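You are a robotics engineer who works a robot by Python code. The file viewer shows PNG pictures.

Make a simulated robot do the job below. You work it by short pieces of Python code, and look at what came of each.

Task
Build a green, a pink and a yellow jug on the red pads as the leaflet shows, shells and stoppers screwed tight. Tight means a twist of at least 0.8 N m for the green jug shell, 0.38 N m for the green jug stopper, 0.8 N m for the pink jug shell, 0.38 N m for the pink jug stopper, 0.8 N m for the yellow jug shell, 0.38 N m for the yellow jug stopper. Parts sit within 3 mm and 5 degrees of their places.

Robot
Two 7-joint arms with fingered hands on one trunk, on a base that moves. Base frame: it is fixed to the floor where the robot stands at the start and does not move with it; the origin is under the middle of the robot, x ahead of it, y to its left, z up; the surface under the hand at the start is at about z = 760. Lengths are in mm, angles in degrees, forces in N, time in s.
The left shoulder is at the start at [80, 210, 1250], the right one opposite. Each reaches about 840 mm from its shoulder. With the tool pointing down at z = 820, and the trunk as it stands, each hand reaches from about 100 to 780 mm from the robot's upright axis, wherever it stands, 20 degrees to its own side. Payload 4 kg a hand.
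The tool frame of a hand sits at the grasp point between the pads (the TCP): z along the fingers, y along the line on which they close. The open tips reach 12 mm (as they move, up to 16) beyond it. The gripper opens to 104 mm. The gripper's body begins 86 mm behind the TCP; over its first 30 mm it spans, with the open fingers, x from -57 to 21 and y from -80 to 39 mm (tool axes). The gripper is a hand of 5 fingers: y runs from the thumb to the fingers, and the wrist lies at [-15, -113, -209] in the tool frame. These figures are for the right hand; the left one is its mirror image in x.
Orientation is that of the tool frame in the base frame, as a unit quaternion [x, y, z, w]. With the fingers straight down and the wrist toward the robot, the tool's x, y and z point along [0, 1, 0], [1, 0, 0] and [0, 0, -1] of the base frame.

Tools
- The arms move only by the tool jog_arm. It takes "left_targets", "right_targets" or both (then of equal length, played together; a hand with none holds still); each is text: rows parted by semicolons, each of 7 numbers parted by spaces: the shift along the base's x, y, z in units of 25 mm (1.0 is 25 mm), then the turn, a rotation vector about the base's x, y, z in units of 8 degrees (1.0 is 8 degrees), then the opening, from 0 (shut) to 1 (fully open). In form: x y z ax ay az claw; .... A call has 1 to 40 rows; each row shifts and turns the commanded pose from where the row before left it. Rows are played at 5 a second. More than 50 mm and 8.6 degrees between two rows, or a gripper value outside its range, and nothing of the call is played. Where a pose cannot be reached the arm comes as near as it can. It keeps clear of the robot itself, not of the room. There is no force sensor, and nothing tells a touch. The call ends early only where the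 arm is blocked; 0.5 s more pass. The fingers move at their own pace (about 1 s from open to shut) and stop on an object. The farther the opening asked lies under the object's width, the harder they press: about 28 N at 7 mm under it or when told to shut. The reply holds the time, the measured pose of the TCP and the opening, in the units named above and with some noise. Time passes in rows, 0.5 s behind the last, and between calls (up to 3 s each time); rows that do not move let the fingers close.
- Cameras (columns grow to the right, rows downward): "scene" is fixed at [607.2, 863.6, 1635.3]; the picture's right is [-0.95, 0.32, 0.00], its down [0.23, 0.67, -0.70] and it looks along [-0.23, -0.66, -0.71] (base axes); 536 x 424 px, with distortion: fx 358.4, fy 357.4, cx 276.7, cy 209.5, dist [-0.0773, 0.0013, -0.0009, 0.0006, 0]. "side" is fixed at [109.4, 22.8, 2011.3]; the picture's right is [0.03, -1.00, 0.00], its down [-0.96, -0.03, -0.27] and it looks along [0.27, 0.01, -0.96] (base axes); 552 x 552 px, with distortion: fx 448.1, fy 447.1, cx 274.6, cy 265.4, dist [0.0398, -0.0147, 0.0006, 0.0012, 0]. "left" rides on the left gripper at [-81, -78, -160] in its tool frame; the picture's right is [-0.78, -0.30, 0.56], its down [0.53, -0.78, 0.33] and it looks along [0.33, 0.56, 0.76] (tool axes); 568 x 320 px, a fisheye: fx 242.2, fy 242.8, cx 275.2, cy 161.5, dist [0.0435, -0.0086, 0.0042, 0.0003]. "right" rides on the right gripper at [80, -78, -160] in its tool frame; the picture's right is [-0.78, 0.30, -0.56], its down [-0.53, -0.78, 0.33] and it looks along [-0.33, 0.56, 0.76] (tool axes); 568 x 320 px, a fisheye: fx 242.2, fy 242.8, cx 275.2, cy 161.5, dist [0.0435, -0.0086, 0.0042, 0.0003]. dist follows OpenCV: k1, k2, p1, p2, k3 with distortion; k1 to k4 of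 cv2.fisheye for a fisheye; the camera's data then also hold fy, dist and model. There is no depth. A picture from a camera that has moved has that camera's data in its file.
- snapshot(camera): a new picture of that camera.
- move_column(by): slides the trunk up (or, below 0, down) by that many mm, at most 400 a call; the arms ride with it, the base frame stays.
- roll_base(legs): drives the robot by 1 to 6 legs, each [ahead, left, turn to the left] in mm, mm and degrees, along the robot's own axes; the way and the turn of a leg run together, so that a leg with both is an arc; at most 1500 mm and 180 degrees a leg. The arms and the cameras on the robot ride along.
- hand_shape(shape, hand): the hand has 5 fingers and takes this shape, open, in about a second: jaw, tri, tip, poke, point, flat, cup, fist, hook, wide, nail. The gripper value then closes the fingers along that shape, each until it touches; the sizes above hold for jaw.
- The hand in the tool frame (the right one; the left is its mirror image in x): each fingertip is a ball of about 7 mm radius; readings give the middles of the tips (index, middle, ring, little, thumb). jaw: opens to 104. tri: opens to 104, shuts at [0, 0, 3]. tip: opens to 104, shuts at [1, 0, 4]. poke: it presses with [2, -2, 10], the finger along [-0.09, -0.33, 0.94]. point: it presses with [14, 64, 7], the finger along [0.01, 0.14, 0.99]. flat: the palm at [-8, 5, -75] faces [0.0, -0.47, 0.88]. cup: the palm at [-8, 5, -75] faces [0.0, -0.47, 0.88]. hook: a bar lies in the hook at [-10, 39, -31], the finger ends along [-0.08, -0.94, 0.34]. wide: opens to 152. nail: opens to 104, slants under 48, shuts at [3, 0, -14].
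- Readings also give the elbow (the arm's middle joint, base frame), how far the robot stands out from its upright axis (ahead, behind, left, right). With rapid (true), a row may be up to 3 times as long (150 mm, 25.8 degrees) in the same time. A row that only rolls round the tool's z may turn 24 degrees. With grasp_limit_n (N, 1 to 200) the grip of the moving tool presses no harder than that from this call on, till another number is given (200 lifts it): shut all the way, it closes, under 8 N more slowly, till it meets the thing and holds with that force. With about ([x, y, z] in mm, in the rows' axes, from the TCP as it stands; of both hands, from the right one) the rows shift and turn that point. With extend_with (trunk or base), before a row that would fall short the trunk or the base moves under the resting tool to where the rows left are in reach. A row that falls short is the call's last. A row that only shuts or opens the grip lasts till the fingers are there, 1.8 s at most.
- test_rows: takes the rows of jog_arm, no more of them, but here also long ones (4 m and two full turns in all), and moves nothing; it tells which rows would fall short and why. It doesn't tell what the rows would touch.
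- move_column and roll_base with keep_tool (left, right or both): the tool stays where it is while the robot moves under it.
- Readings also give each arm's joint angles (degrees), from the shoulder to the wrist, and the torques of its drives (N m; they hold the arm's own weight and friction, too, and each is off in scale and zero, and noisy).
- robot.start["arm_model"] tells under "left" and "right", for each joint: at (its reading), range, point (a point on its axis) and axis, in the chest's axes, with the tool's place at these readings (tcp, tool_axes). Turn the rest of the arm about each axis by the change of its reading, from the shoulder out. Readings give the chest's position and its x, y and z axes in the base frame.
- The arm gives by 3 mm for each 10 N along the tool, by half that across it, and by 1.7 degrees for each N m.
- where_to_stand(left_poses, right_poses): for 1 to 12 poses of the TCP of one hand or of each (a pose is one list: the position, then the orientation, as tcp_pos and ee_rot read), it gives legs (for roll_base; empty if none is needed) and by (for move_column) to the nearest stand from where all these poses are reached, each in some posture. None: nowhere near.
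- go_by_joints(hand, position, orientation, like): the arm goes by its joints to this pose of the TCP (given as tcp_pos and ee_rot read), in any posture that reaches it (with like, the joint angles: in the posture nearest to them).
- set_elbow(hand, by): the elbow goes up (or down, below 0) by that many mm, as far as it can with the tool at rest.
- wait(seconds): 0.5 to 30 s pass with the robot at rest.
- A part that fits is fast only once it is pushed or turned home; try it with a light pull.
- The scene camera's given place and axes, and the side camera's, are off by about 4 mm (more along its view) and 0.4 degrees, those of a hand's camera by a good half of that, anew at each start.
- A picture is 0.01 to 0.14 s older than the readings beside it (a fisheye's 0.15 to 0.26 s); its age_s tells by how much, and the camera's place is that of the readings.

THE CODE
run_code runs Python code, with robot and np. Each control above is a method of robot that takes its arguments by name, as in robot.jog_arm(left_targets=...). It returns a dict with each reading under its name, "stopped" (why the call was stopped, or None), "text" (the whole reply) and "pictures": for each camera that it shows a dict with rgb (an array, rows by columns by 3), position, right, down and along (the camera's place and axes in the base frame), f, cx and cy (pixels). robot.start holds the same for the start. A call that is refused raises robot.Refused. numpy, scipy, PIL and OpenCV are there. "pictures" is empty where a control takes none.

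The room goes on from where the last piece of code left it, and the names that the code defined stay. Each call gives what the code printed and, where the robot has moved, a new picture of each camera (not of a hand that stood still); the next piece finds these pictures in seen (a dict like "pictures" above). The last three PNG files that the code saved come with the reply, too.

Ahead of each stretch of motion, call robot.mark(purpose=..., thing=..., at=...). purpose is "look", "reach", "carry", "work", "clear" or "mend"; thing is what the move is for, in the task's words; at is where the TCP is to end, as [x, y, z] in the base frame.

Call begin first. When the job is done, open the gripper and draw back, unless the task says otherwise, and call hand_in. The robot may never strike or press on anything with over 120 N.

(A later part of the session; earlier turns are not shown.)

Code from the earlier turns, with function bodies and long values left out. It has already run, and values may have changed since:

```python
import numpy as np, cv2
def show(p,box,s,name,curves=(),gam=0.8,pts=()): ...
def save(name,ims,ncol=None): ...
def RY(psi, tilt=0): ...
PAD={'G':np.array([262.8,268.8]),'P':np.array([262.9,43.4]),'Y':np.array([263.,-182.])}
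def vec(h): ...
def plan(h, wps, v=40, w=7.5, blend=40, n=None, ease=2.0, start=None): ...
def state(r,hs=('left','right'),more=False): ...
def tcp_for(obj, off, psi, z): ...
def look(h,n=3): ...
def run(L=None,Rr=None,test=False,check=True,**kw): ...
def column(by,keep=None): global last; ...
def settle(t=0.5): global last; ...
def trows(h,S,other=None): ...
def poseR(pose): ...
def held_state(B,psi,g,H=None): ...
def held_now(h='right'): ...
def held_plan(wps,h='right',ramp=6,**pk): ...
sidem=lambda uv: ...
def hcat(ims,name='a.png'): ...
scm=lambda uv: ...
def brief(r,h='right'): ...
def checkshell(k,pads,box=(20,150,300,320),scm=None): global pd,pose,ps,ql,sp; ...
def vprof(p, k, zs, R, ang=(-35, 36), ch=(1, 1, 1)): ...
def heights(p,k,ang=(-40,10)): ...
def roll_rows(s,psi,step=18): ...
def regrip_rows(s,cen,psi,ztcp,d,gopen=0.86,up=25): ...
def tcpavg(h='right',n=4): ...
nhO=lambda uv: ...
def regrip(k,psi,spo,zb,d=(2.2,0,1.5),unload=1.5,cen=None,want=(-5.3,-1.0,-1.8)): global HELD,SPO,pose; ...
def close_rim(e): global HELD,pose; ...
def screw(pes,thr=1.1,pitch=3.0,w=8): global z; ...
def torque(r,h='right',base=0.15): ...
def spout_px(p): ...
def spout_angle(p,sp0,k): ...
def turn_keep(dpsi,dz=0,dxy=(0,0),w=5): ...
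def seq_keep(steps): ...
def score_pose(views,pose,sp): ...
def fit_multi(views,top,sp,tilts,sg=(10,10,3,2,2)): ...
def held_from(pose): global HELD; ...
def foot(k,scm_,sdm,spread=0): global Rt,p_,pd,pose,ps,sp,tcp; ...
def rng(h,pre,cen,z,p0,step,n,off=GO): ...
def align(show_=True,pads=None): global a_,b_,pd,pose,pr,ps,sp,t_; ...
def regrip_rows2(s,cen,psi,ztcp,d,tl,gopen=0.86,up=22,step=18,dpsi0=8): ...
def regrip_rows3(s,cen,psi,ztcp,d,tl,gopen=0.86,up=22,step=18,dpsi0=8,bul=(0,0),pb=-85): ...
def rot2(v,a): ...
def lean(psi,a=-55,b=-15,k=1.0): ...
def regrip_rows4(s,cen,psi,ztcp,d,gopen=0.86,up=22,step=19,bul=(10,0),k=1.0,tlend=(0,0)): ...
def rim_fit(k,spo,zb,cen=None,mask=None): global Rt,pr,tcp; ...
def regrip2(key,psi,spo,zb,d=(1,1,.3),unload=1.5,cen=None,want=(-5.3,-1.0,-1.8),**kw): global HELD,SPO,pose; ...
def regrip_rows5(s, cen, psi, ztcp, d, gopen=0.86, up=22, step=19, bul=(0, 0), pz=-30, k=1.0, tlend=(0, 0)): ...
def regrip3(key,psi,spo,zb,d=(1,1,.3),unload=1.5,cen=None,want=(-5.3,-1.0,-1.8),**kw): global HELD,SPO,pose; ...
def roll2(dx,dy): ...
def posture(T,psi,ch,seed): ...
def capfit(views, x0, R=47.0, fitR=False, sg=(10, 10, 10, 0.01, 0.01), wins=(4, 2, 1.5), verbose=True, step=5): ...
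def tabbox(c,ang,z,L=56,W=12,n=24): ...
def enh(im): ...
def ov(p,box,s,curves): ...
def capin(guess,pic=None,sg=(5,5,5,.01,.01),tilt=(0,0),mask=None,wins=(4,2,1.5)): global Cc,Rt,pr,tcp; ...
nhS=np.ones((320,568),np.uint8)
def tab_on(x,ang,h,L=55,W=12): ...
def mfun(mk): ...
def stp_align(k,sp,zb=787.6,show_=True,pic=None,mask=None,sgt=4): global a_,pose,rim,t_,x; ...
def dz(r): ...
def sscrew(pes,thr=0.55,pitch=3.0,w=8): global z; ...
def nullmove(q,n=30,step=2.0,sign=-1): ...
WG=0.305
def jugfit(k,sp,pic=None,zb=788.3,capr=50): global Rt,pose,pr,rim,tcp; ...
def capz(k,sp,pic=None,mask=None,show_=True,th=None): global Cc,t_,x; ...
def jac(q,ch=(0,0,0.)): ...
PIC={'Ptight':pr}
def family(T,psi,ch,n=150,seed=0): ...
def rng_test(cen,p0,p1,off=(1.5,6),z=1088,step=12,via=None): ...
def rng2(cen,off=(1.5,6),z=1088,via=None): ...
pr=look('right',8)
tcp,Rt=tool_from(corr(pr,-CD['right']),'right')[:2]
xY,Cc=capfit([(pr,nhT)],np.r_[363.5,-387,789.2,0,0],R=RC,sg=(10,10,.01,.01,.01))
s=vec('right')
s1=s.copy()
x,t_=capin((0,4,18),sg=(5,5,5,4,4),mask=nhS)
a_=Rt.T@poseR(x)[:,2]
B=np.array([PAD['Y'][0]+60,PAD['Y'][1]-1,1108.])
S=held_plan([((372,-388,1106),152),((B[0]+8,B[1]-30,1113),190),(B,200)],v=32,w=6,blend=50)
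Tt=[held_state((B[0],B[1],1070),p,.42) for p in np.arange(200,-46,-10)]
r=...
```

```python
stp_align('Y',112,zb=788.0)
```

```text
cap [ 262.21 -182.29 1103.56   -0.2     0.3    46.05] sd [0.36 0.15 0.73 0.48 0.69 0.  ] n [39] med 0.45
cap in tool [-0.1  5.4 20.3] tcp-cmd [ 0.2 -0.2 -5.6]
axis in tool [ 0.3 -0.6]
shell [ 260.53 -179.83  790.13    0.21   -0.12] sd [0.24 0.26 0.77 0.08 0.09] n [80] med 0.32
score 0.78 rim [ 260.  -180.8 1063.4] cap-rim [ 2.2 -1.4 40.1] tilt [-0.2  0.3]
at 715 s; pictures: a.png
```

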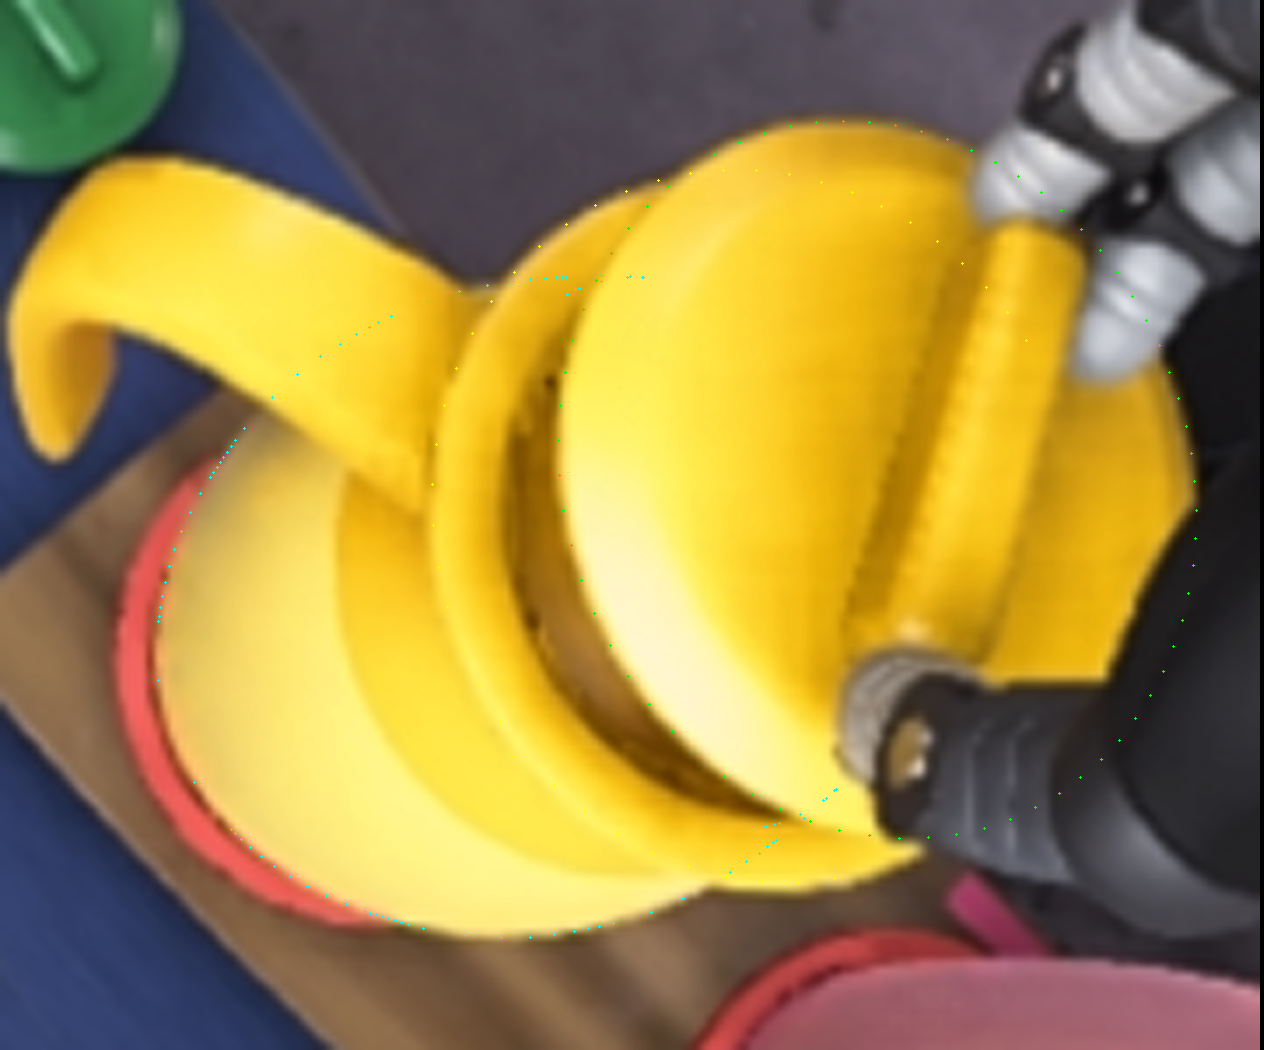

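```python
HELD=dict(bot=np.array([0.0,5.4,20.]),a=np.array([0,0,-1.]))
b=held_now(); c=b[:2]-[2.0,-1.3]; print(b,c)
r=run(None,held_plan([((c[0],c[1],1101),200),((c[0],c[1],1082),200)],v=8,ramp=2,blend=3),quiet=True); r=settle(); brief(r)
stp_align('Y',112,zb=788.0)
```

```text
[ 261.83 -182.08 1109.5 ] [ 259.83 -180.78]
["right joints allow a turn about the tool's z of: [260.0, -70.0]"]
t 717.2 Bz 1082.0 psi 200.0 dpos [-1.   1.6 -5.3] lag [-0.2  -0.28 -0.3 ] w 46.5 tq [0.38, 10.82, 3.61, 1.86, 0.7, -0.76, 0.0] thumb [0.5, -29.0, 2.4] idx [7.5, 37.4, 4.1]
cap [ 260.09 -180.31 1075.27   -0.67    1.4    46.05] sd [0.33 0.11 0.69 0.47 0.63 0.  ] n [41] med 0.38
cap in tool [-0.5  5.7 21.6] tcp-cmd [ 0.6  0.2 -5.1]
axis in tool [ 0.3 -1.8]
shell [ 264.53 -180.31  788.98    0.08   -0.27] sd [0.25 0.29 0.7  0.08 0.09] n [80] med 0.47
score 0.74 rim [ 263.3 -180.7 1062.3] cap-rim [-3.2  0.4 13. ] tilt [-0.7  1.4]
at 717 s; pictures: scene, right, side, a.png
```

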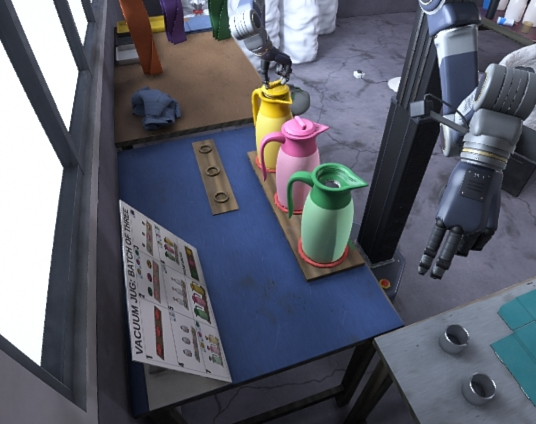

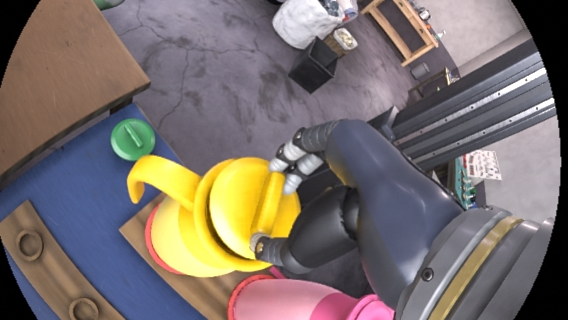

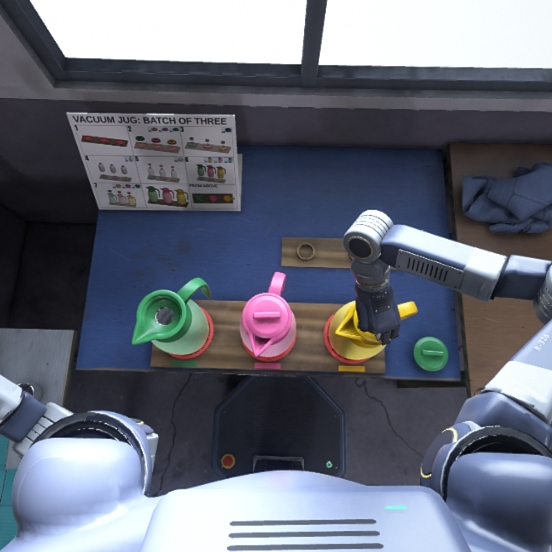

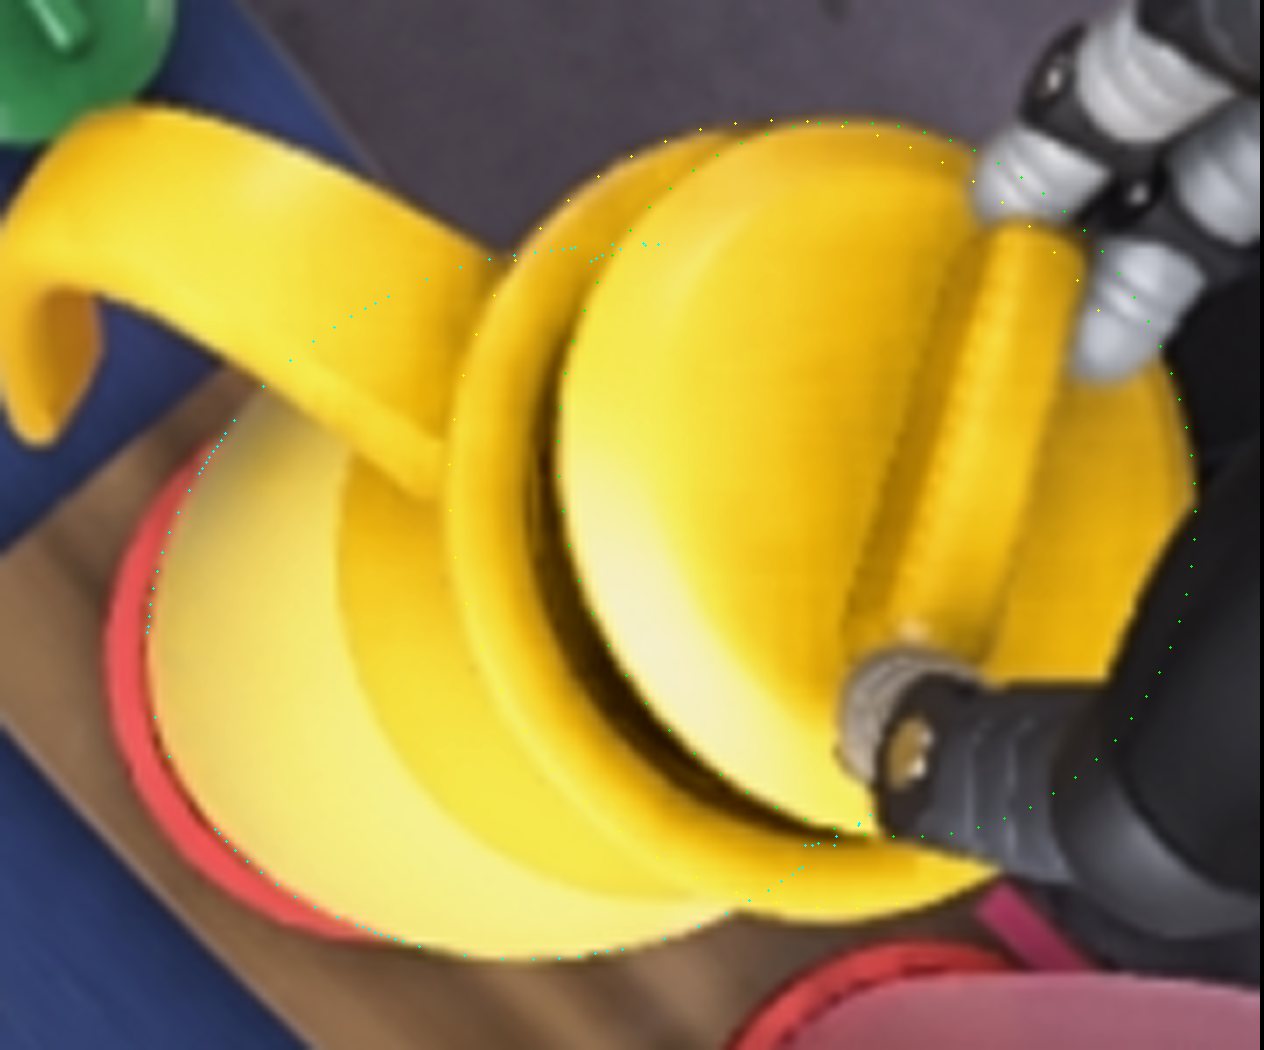

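```python
for i in range(2):
    stp_align('Y',112,zb=788.0,show_=False,pic=look('right',10),sgt=.3)
```

```text
cap [ 260.68 -180.5  1076.48   -0.15    0.27   46.05] sd [0.36 0.14 0.73 0.32 0.62 0.  ] n [41] med 0.42
cap in tool [-0.1  5.2 20.4] tcp-cmd [ 0.6  0.2 -5.1]
axis in tool [ 0.4 -0.6]
shell [ 264.6  -180.27  788.96    0.09   -0.3 ] sd [0.25 0.29 0.7  0.08 0.09] n [81] med 0.51
score 0.74 rim [ 263.1 -180.7 1062.3] cap-rim [-2.5  0.2 14.2] tilt [-0.2  0.3]
cap [ 260.7  -180.51 1076.5    -0.15    0.24   46.05] sd [0.32 0.14 0.67 0.31 0.54 0.  ] n [41] med 0.45
cap in tool [-0.1  5.2 20.4] tcp-cmd [ 0.6  0.2 -5.1]
axis in tool [ 0.4 -0.5]
shell [ 264.52 -180.34  789.07    0.07   -0.26] sd [0.25 0.29 0.7  0.08 0.09] n [80] med 0.48
score 0.74 rim [ 263.3 -180.7 1062.4] cap-rim [-2.6  0.2 14.1] tilt [-0.2  0.2]
at 717 s; pictures: none, as the robot has not moved
```

```python
c=c+[2.3,-0.2]
r=run(None,held_plan([((c[0],c[1],1081),200),((c[0],c[1],1076),200)],v=4,ramp=2,blend=1),quiet=True); brief(r)
r=run(None,held_plan([((c[0],c[1],1073),200)],v=4,ramp=2,blend=1),quiet=True); r=settle(); brief(r)
stp_align('Y',112,zb=788.0,sgt=2)
```

```text
["right joints allow a turn about the tool's z of: [260.0, -70.0]"]
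t 718.3 Bz 1076.0 psi 200.0 dpos [-0.8  1.1 -5. ] lag [-0.04 -0.25 -0.21] w 46.7 tq [0.71, 10.74, 3.78, 1.55, 0.41, -0.79, 0.01] thumb [0.5, -29.0, 2.4] idx [7.5, 37.4, 4.1]
["right joints allow a turn about the tool's z of: [260.0, -70.0]"]
t 719.5 Bz 1073.0 psi 200.0 dpos [-2.2  1.8 -2.3] lag [-0.35  0.1  -0.37] w 46.6 tq [0.63, 10.71, 2.79, 1.11, 0.03, -0.53, 0.07] thumb [-0.4, -29.5, 3.1] idx [8.3, 37.3, 4.4]
cap [ 260.95 -180.49 1068.74   -0.03    2.41   46.05] sd [0.32 0.1  0.64 0.74 0.78 0.  ] n [38] med 0.39
cap in tool [-0.9  5.2 20.6] tcp-cmd [-1.  -0.3 -3.6]
axis in tool [ 1.1 -2.1]
shell [ 262.2  -180.52  787.93    0.2    -0.12] sd [0.22 0.24 0.58 0.07 0.09] n [84] med 0.35
score 0.82 rim [ 261.6 -181.5 1061.2] cap-rim [-0.7  1.   7.5] tilt [-0.   2.4]
at 719 s; pictures: scene, right, side, a.png
```

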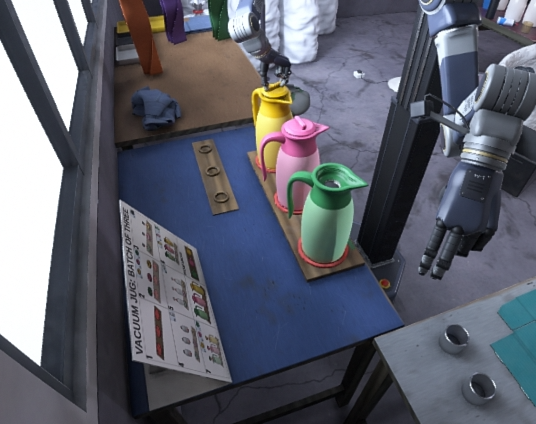

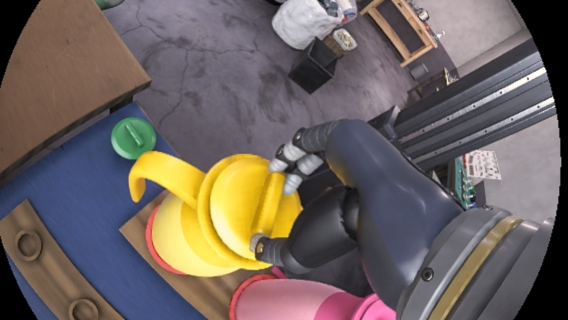

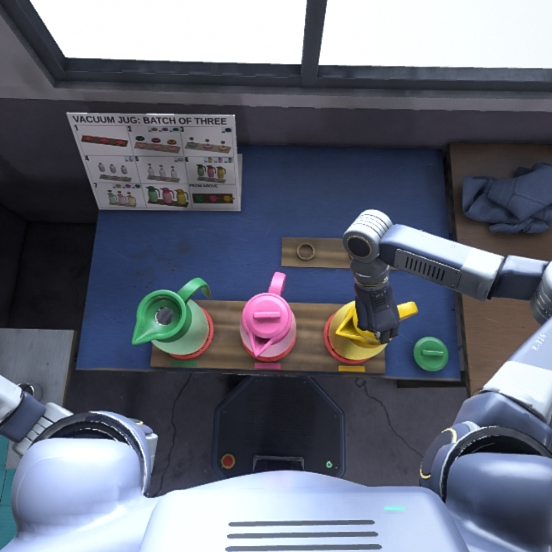

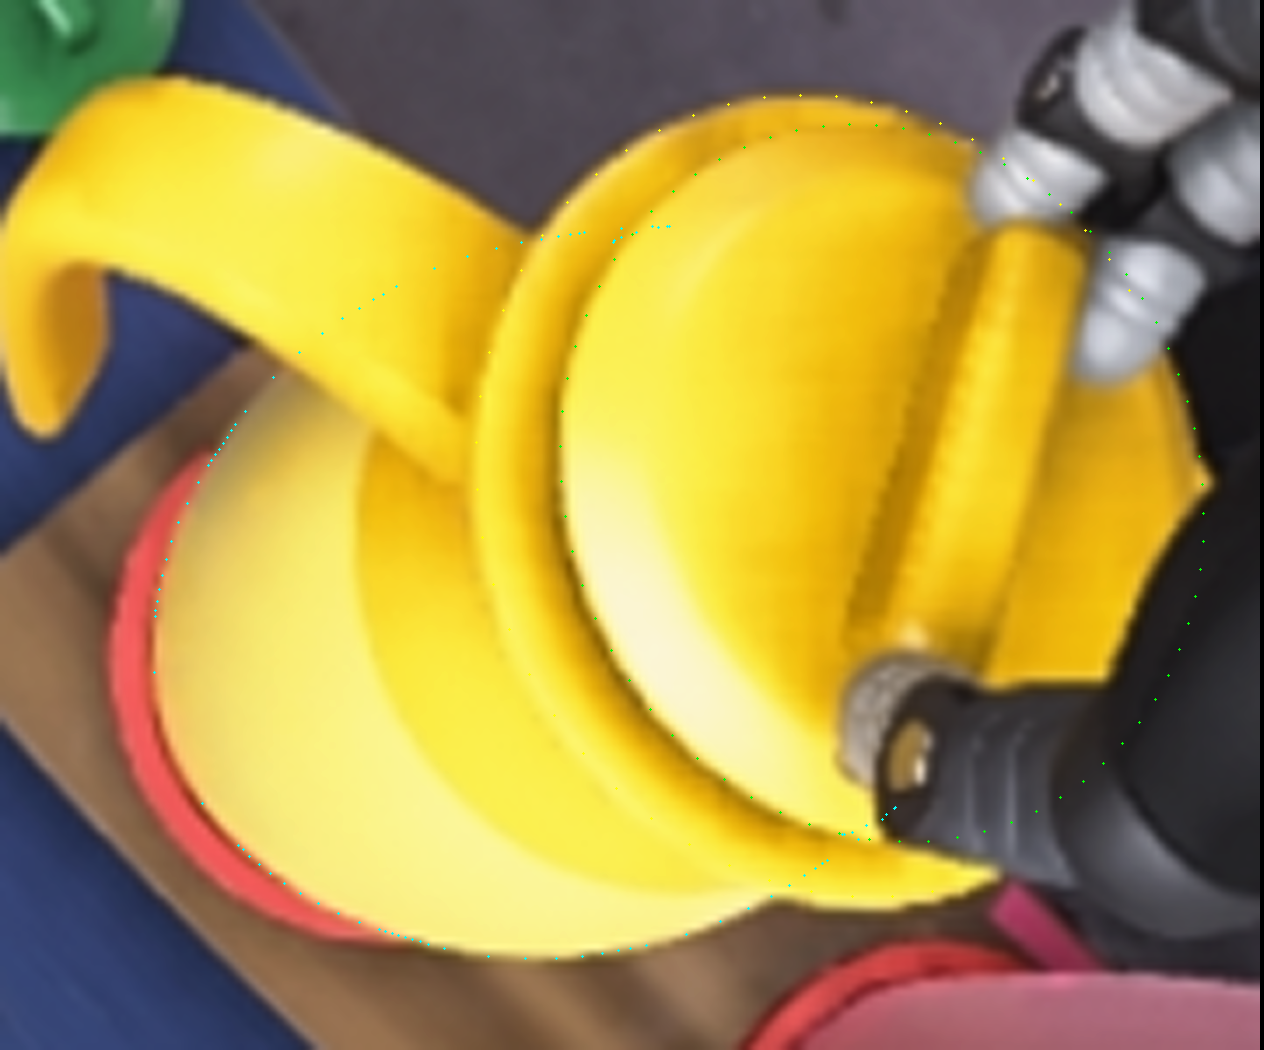

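```python
PIC['Ycontact']=pr
robot.mark(purpose='work',thing='yellow jug stopper',at=[262,-181,1087])
z=1073.; L0=-0.27
sscrew([140,60],thr=0.5,pitch=3.0,w=8)
r=settle(); brief(r); print(r['right_joint angles'],r['right_elbow'])
stp_align('Y',112,zb=788.0,sgt=2)
```

```text
["right joints allow a turn about the tool's z of: [200.0, -130.0]"]
t 721.5 Bz 1072.5 psi 140.0 dpos [-0.8  1.1 -2.7] lag [-0.35  0.21 -0.05] w 46.6 tq [1.12, 9.28, 3.56, 1.4, 0.39, -0.35, 0.18] thumb [-1.3, -30.2, 2.7] idx [8.1, 36.6, 3.9]
    mid [-8.7, 26.6, 3.3] T 0.13 0.22
["right joints allow a turn about the tool's z of: [120.0, -210.0]"]
t 724.1 Bz 1071.8 psi 60.0 dpos [ 0.6  1.8 -4. ] lag [0.14 0.08 0.2 ] w 47.0 tq [0.22, 7.09, 1.07, 3.14, 0.38, -0.36, 0.11] thumb [0.1, -28.8, 3.5] idx [8.1, 36.6, 3.9]
    mid [-8.7, 26.6, 3.3] T 0.28 0.14
t 724.6 Bz 1071.8 psi 60.0 dpos [ 0.8  1.8 -4. ] lag [0.17 0.19 0.2 ] w 47.0 tq [0.37, 7.26, 1.52, 3.12, 0.4, -0.33, 0.09] thumb [0.1, -28.8, 3.5] idx [8.1, 36.6, 3.9]
[90.2, 69.6, -120.8, 120.0, 74.6, -42.2, -30.5] [0.7, -492.5, 1359.3]
cap [ 263.29 -180.23 1068.96   -0.97   -0.22   46.05] sd [0.49 0.29 1.   0.98 0.6  0.  ] n [37] med 0.64
cap in tool [-1.   5.9 19.1] tcp-cmd [ 0.1  0.8 -3.7]
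axis in tool [0.8 0.8]
shell [ 263.37 -181.33  789.99   -0.02   -0.25] sd [0.2  0.25 0.8  0.09 0.08] n [83] med 0.40
score 0.80 rim [ 262.2 -181.2 1063.3] cap-rim [1.1 1.  5.7] tilt [-1.  -0.2]
at 725 s; pictures: scene, right, side, a.png
```

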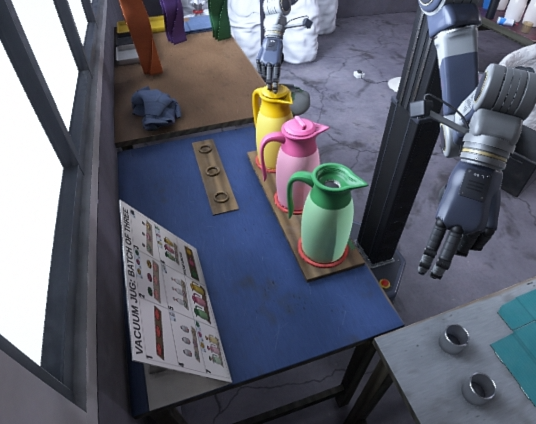

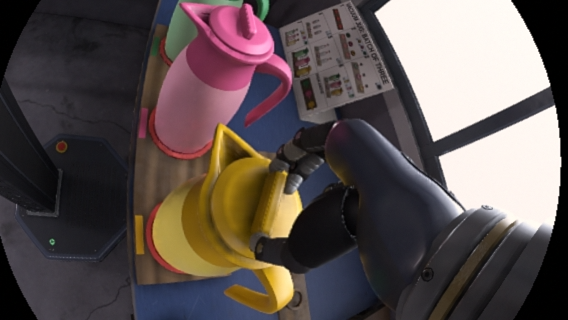

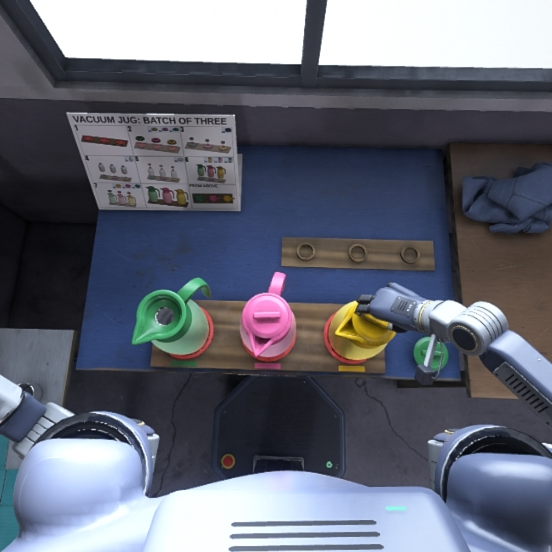

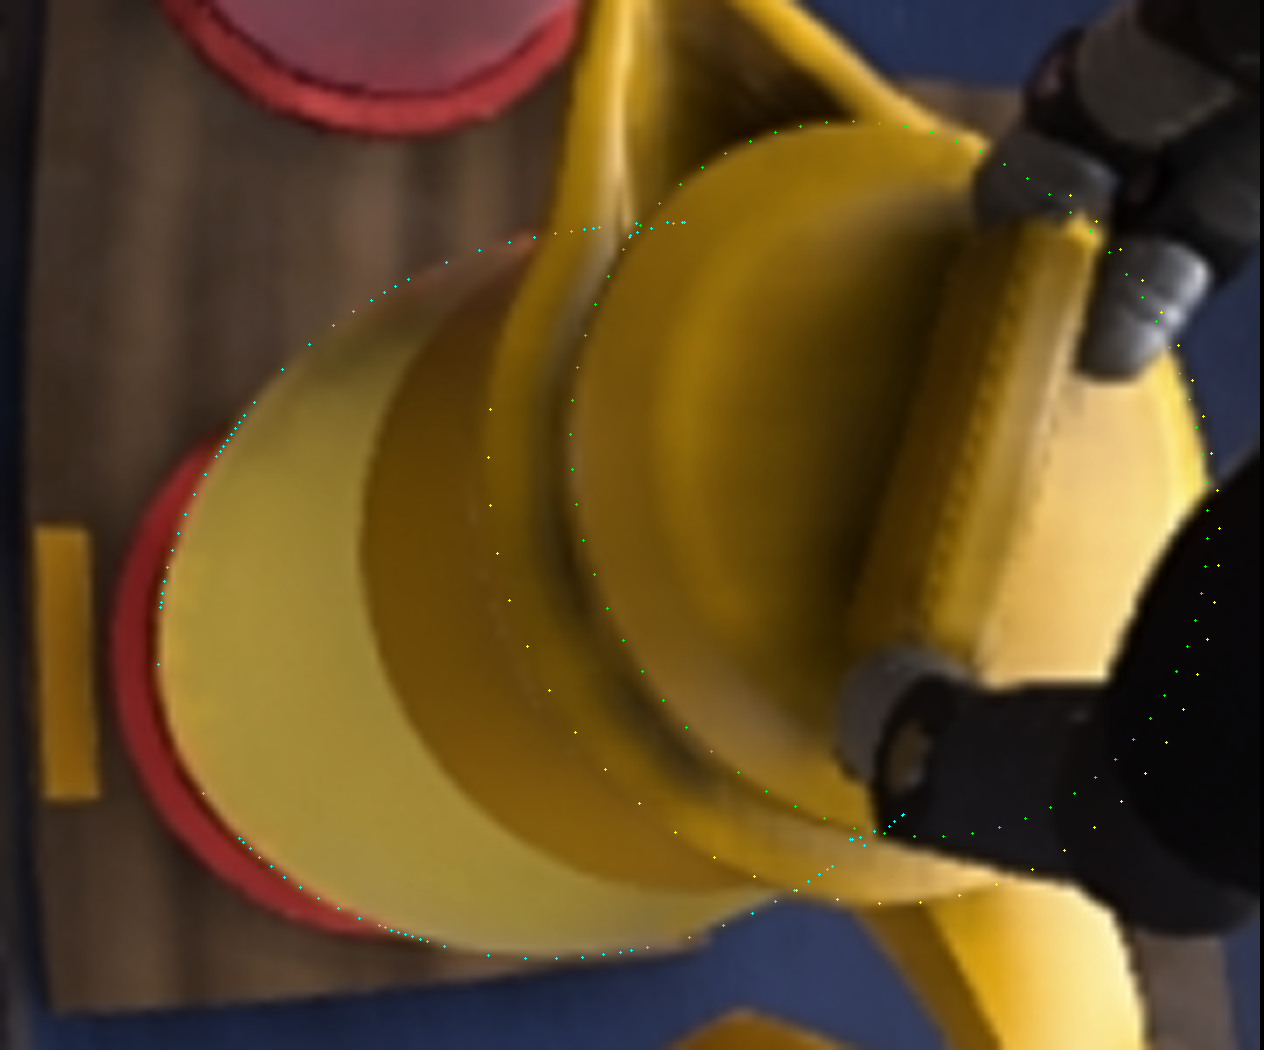

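```python
z-=1.0
sscrew([10,-40],thr=0.7,pitch=3.0,w=7)
r=settle(); brief(r); print(r['right_joint angles'],r['right_elbow'])
stp_align('Y',112,zb=788.0,sgt=2)
pd=look('side',6); save('b.png',[show(pd,(310,270,450,380),7,None,[],0.9)])
```

```text
["right joints allow a turn about the tool's z of: [70.0, -50.0]"]
t 726.6 Bz 1070.4 psi 10.0 dpos [ 0.6  0.5 -2.5] lag [ 0.51 -0.28 -0.02] w 46.9 tq [0.02, 4.75, 0.13, 3.87, 0.58, 0.04, 0.15] thumb [0.1, -28.8, 3.5] idx [8.1, 36.6, 3.9]
    mid [-9.4, 26.1, 3.1] T 0.15 0.19
["right joints allow a turn about the tool's z of: [20.0, -100.0]"]
t 728.6 Bz 1070.0 psi -40.0 dpos [-0.5  0.4 -2.5] lag [ 0.19 -0.67 -0.35] w 46.9 tq [-0.93, 0.8, -0.26, 3.28, 0.74, 0.43, 0.11] thumb [-1.6, -29.1, 1.3] idx [7.9, 37.9, 3.9]
    mid [-9.4, 26.1, 3.1] T -0.05 0.14
t 729.1 Bz 1070.0 psi -40.0 dpos [-0.6  0.2 -2.6] lag [ 0.14 -0.57 -0.31] w 46.9 tq [-0.6, 0.95, -0.01, 3.55, 0.89, 0.41, 0.04] thumb [-1.6, -29.1, 1.3] idx [7.9, 37.9, 3.9]
[85.4, 28.9, -135.1, 127.1, -18.2, -106.8, 88.2] [17.6, -367.2, 1203.2]
cap [ 263.01 -183.59 1066.31   -2.39    0.37   46.05] sd [0.18 0.37 0.77 0.6  0.99 0.  ] n [36] med 0.40
cap in tool [-1.2  6.8 20.4] tcp-cmd [ 0.3 -0.8 -3.3]
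axis in tool [ 2.5 -0.9]
shell [ 261.62 -180.72  788.42    0.28    0.3 ] sd [0.31 0.3  0.58 0.1  0.1 ] n [85] med 0.63
score 0.65 rim [ 263.1 -182.1 1061.7] cap-rim [-0.  -1.5  4.6] tilt [-2.4  0.4]
at 729 s; pictures: scene, right, side, a.png, b.png
```

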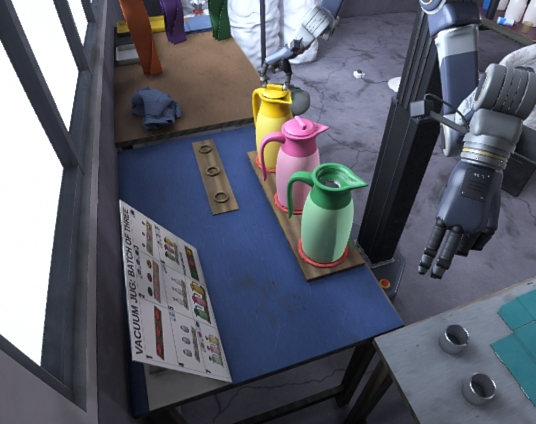

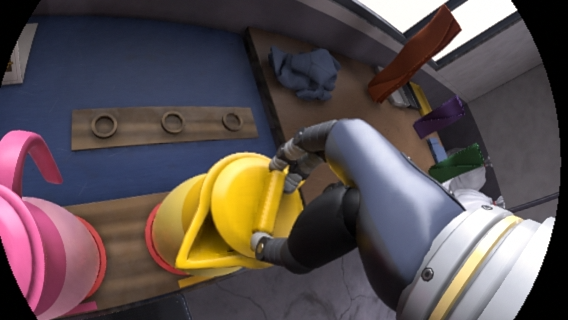

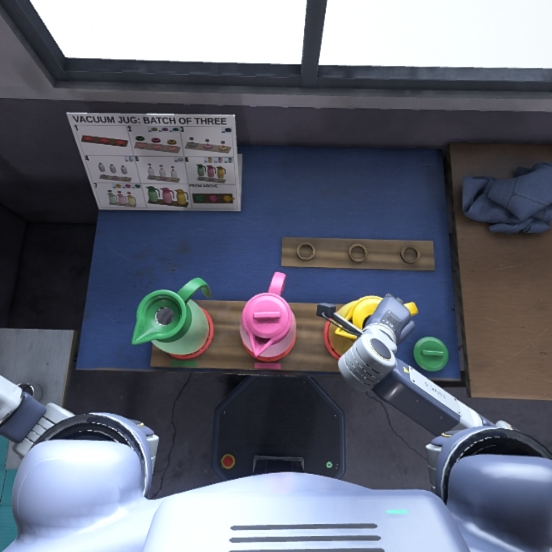

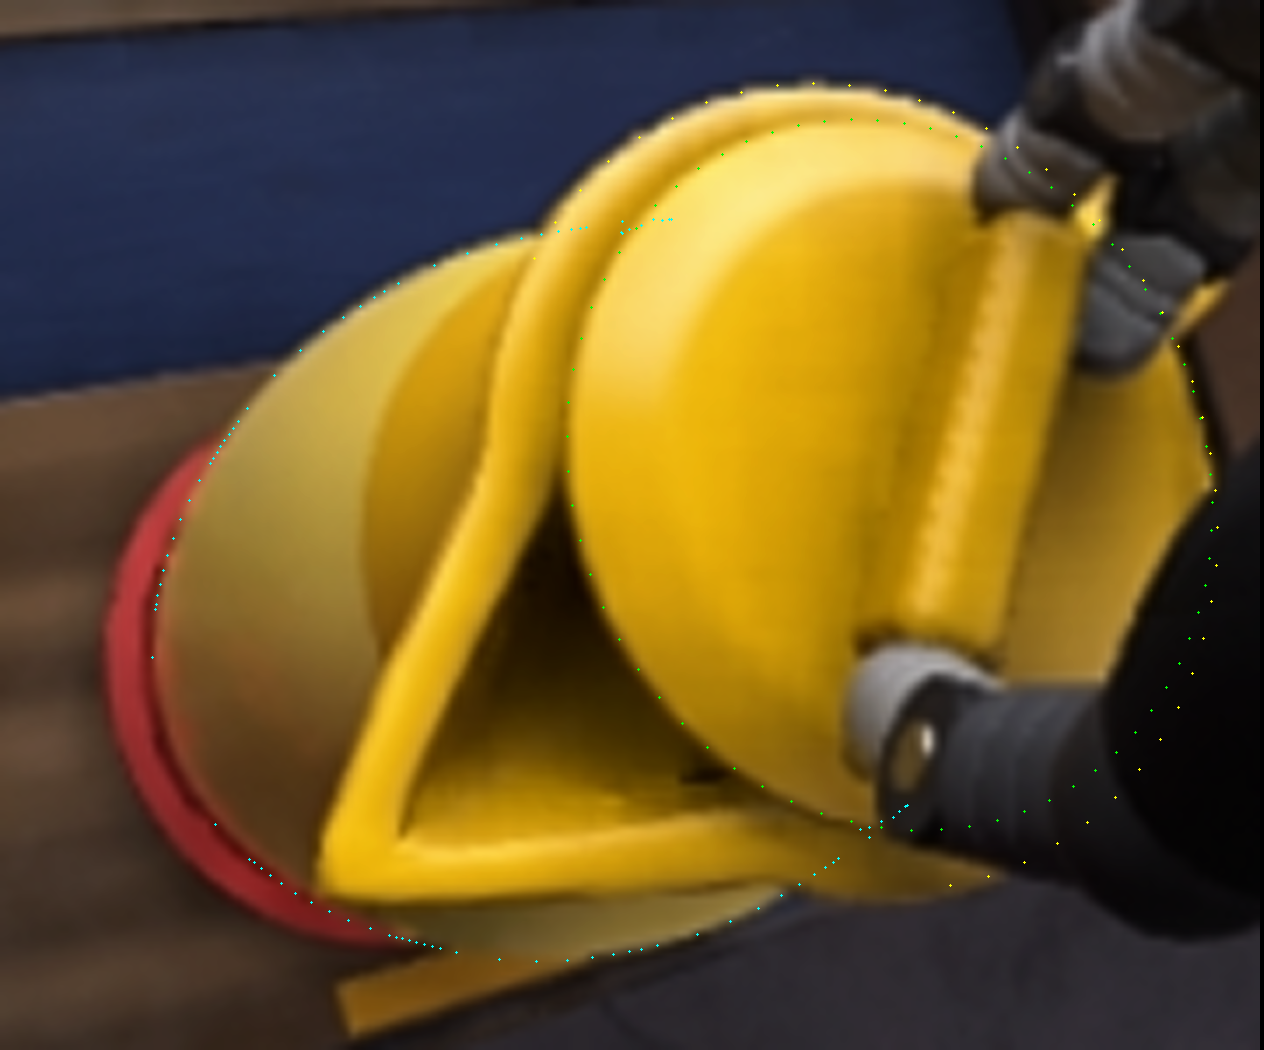

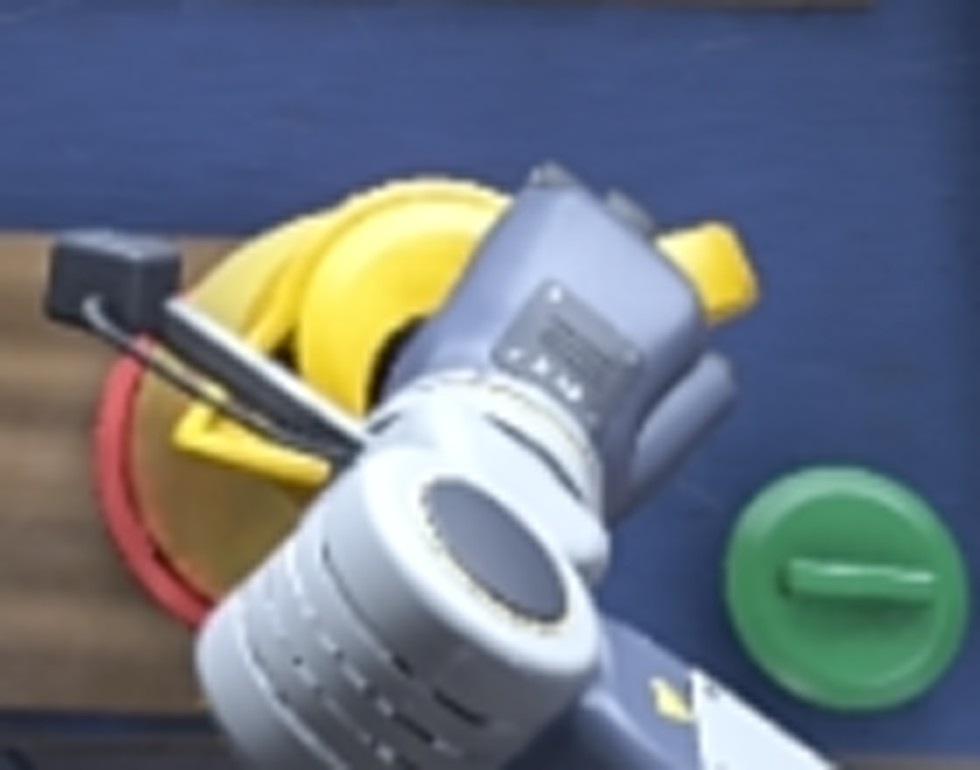

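```python
ims=[]
for th in (-44,-40,-36):
    ims.append(show(pr,(235,160,305,250),7,None,[tab_on(x,th,17.5)],0.9))
hcat(ims)
s=vec('right'); print(s)
cW=c+[0.5,0.3]
Tw=tcp_for(cW,(-4.1,-0.9),200,1109.)
s0=s.copy(); s0[4]=0.6
S1=plan('right',[(s0[:3]+[0,0,12],),(Tw,-40,WG+.1)],start=s0,v=9,blend=6,ease=1)
S2=roll_rows(S1[-1],200,17); S2[:,4]=WG
print(len(S1),len(S2),trows('right',np.r_[[s0],S1,S2])['text'][:200])
```

```text
[ 257.99 -177.51 1090.    -40.      0.42    0.      0.  ]
4 16 right hand would fall short: row 12 (row 12: the arm would meet the robot's body; short by 0.0 mm and 8.0 degrees; another posture of the arm reaches the last pose; with extend_with the robot looks fo
at 729 s; pictures: scene, side, a.png
```

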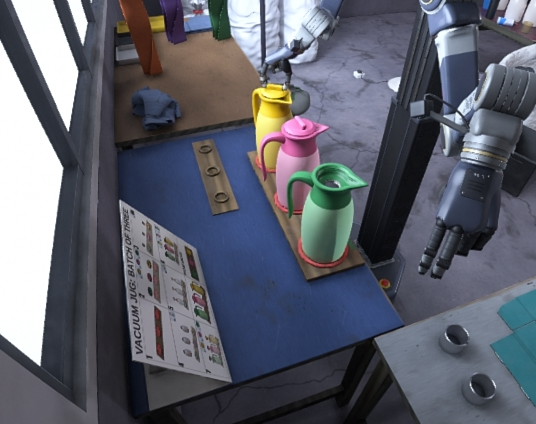

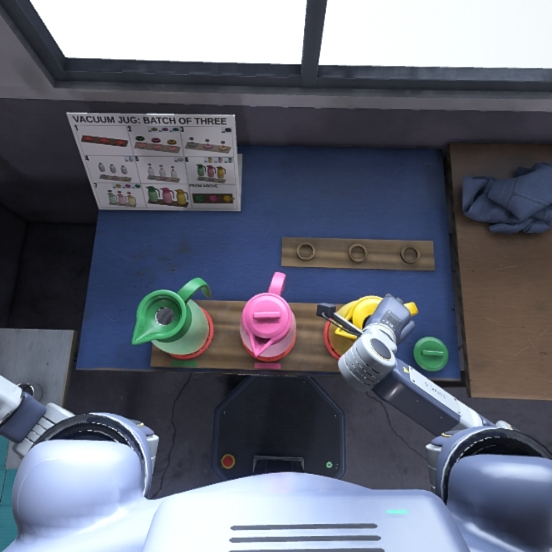

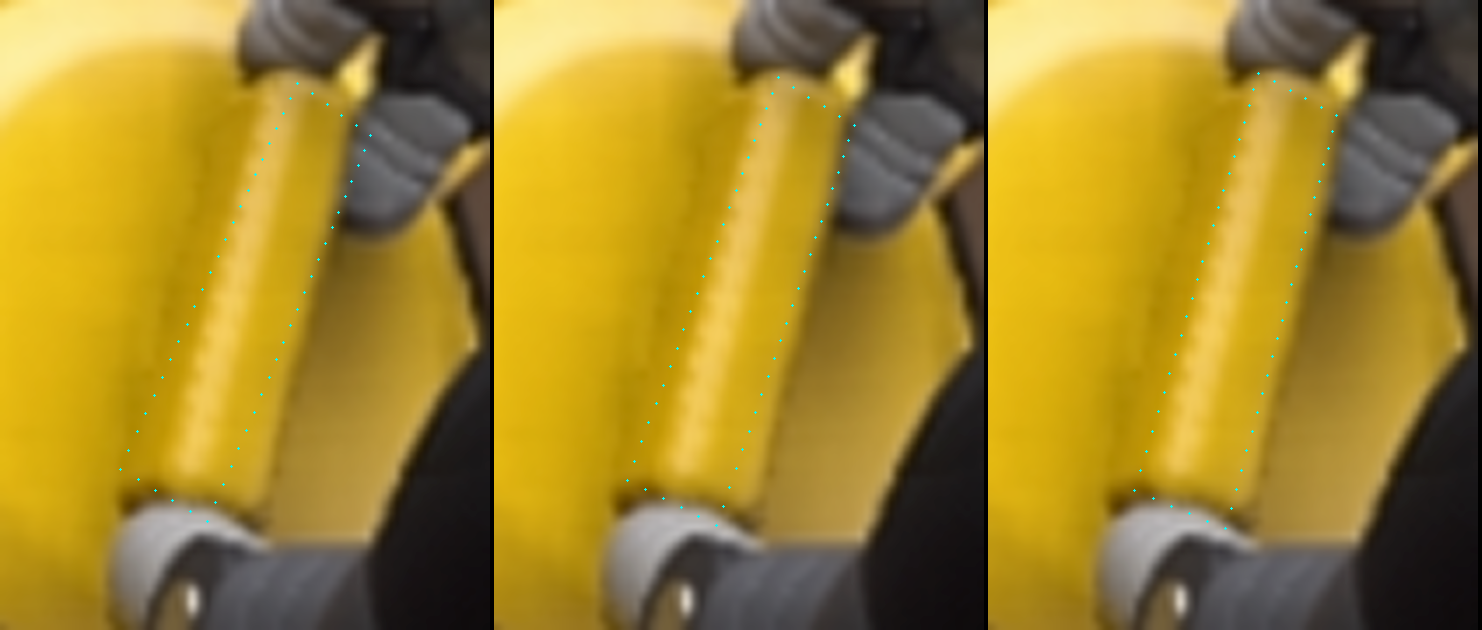

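```python
PW=203.
Tw=tcp_for(cW,(-4.1,-0.9),PW,1109.)
def swing(s0,Tw,PW,bow,step,zt=1109,w=8):
    S1=plan('right',[(np.r_[s0[:2],zt-4],),(np.r_[Tw[:2]+bow,zt],s0[3]+10,WG+.1)],start=s0,v=14,blend=6,ease=1)
    return S1
for step in (12,14,17,20):
  for bow in ((0,0),):
    S1=plan('right',[(s0[:3]+[0,0,12],),(Tw,-40,WG+.1)],start=s0,v=9,blend=6,ease=1)
    S2=roll_rows(S1[-1],PW,step); S2[:,4]=WG
    print(step,len(S2),trows('right',np.r_[[s0],S1,S2])['text'][:130])
for bow in (0,20,40):
    S=plan('right',[(s0[:3]+[0,0,16],),(Tw+[bow,0,0],60,WG),(Tw,PW)],start=s0,v=12,w=8.3,blend=6,ease=1)
    print('bow',bow,len(S),trows('right',np.r_[[s0],S])['text'][:130])
```

```text
12 22 every row is in reach
right fingertips at the last pose, as now bent (base frame): [[230.0, -205.0, 1098.0], [234.0, -185.0, 1099.
14 19 right hand would fall short: row 13 (row 13: the arm would meet the robot's body; short by 0.0 mm and 5.0 degrees; another posture
17 16 every row is in reach
right fingertips at the last pose, as now bent (base frame): [[230.0, -205.0, 1098.0], [234.0, -185.0, 1099.
20 14 every row is in reach
right fingertips at the last pose, as now bent (base frame): [[230.0, -205.0, 1098.0], [234.0, -185.0, 1099.
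bow 0 32 every row is in reach
right fingertips at the last pose, as now bent (base frame): [[230.0, -205.0, 1098.0], [233.0, -186.0, 1099.
bow 20 32 every row is in reach
right fingertips at the last pose, as now bent (base frame): [[231.0, -205.0, 1098.0], [234.0, -186.0, 1099.
bow 40 32 every row is in reach
right fingertips at the last pose, as now bent (base frame): [[230.0, -206.0, 1098.0], [233.0, -186.0, 1099.
at 729 s; pictures: scene, side
```

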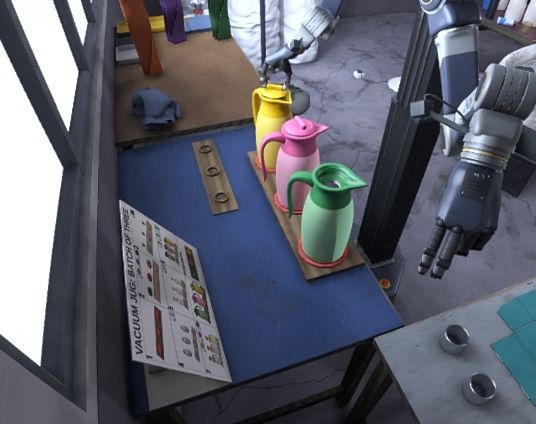

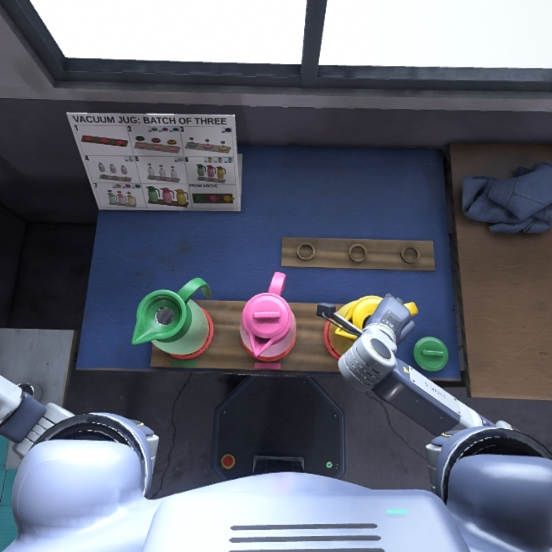

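```python
robot.mark(purpose='reach',thing='yellow jug stopper',at=[float(Tw[0]),float(Tw[1]),1086.])
Tw[2]=1110
r=run(None,np.array([s0]),quiet=True)
S=plan('right',[(s0[:3]+[0,0,18],-40),(Tw+[15,0,0],60,WG),(Tw,PW)],v=9,w=8.3,blend=5,ease=1.5); print(len(S)); print(S[:5].round(1))
r=run(None,S,quiet=True); r=settle(); state(r,('right',),True)
h=capz('Y',112,th=144.5)
```

```text
["right joints allow a turn about the tool's z of: [20.0, -100.0]"]
33
[[ 258.  -177.5 1092.9  -40.     0.6    0.     0. ]
 [ 258.  -177.5 1101.7  -40.     0.6    0.     0. ]
 [ 259.2 -178.  1106.9  -33.9    0.6    0.     0. ]
 [ 260.9 -178.5 1108.1  -25.8    0.6    0.     0. ]
 [ 262.5 -179.1 1108.4  -17.8    0.5    0.     0. ]]
["right joints allow a turn about the tool's z of: [260.0, -60.0]"]
right t 739.7 pos [ 261.8 -184.  1104.6] cmd [ 263.4  -184.81 1110.  ] dpos [-1.6   0.81 -5.4 ] psi 203.0 drot [-0.22 -0.54  0.16] w 33.0 elb [250.0, -391.3, 1408.5]
   tips [[9.3, 23.4, 3.7], [-9.1, 22.9, 3.2], [-24.9, -6.9, -54.7], [-36.4, -7.7, -62.1], [-0.2, -24.0, 3.5]] 
   q [34.8, 78.6, -110.3, 94.8, 99.4, -99.8, -140.7] tq [0.42, 10.28, 3.82, 1.68, 0.62, -0.65, 0.02] chest [-58.2, 5.0, 1458.8]
shell [ 262.84 -181.01  789.64    0.04    0.06] sd [0.22 0.29 0.64 0.08 0.08] n [80] med 0.59
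score 0.87 cap above rim 7.50 (0.23) in tool [-4.3 -1.5 33.3] tcp-cmd [-0.2 -0.8 -6.3]
at 740 s; pictures: scene, right, side, a.png
```

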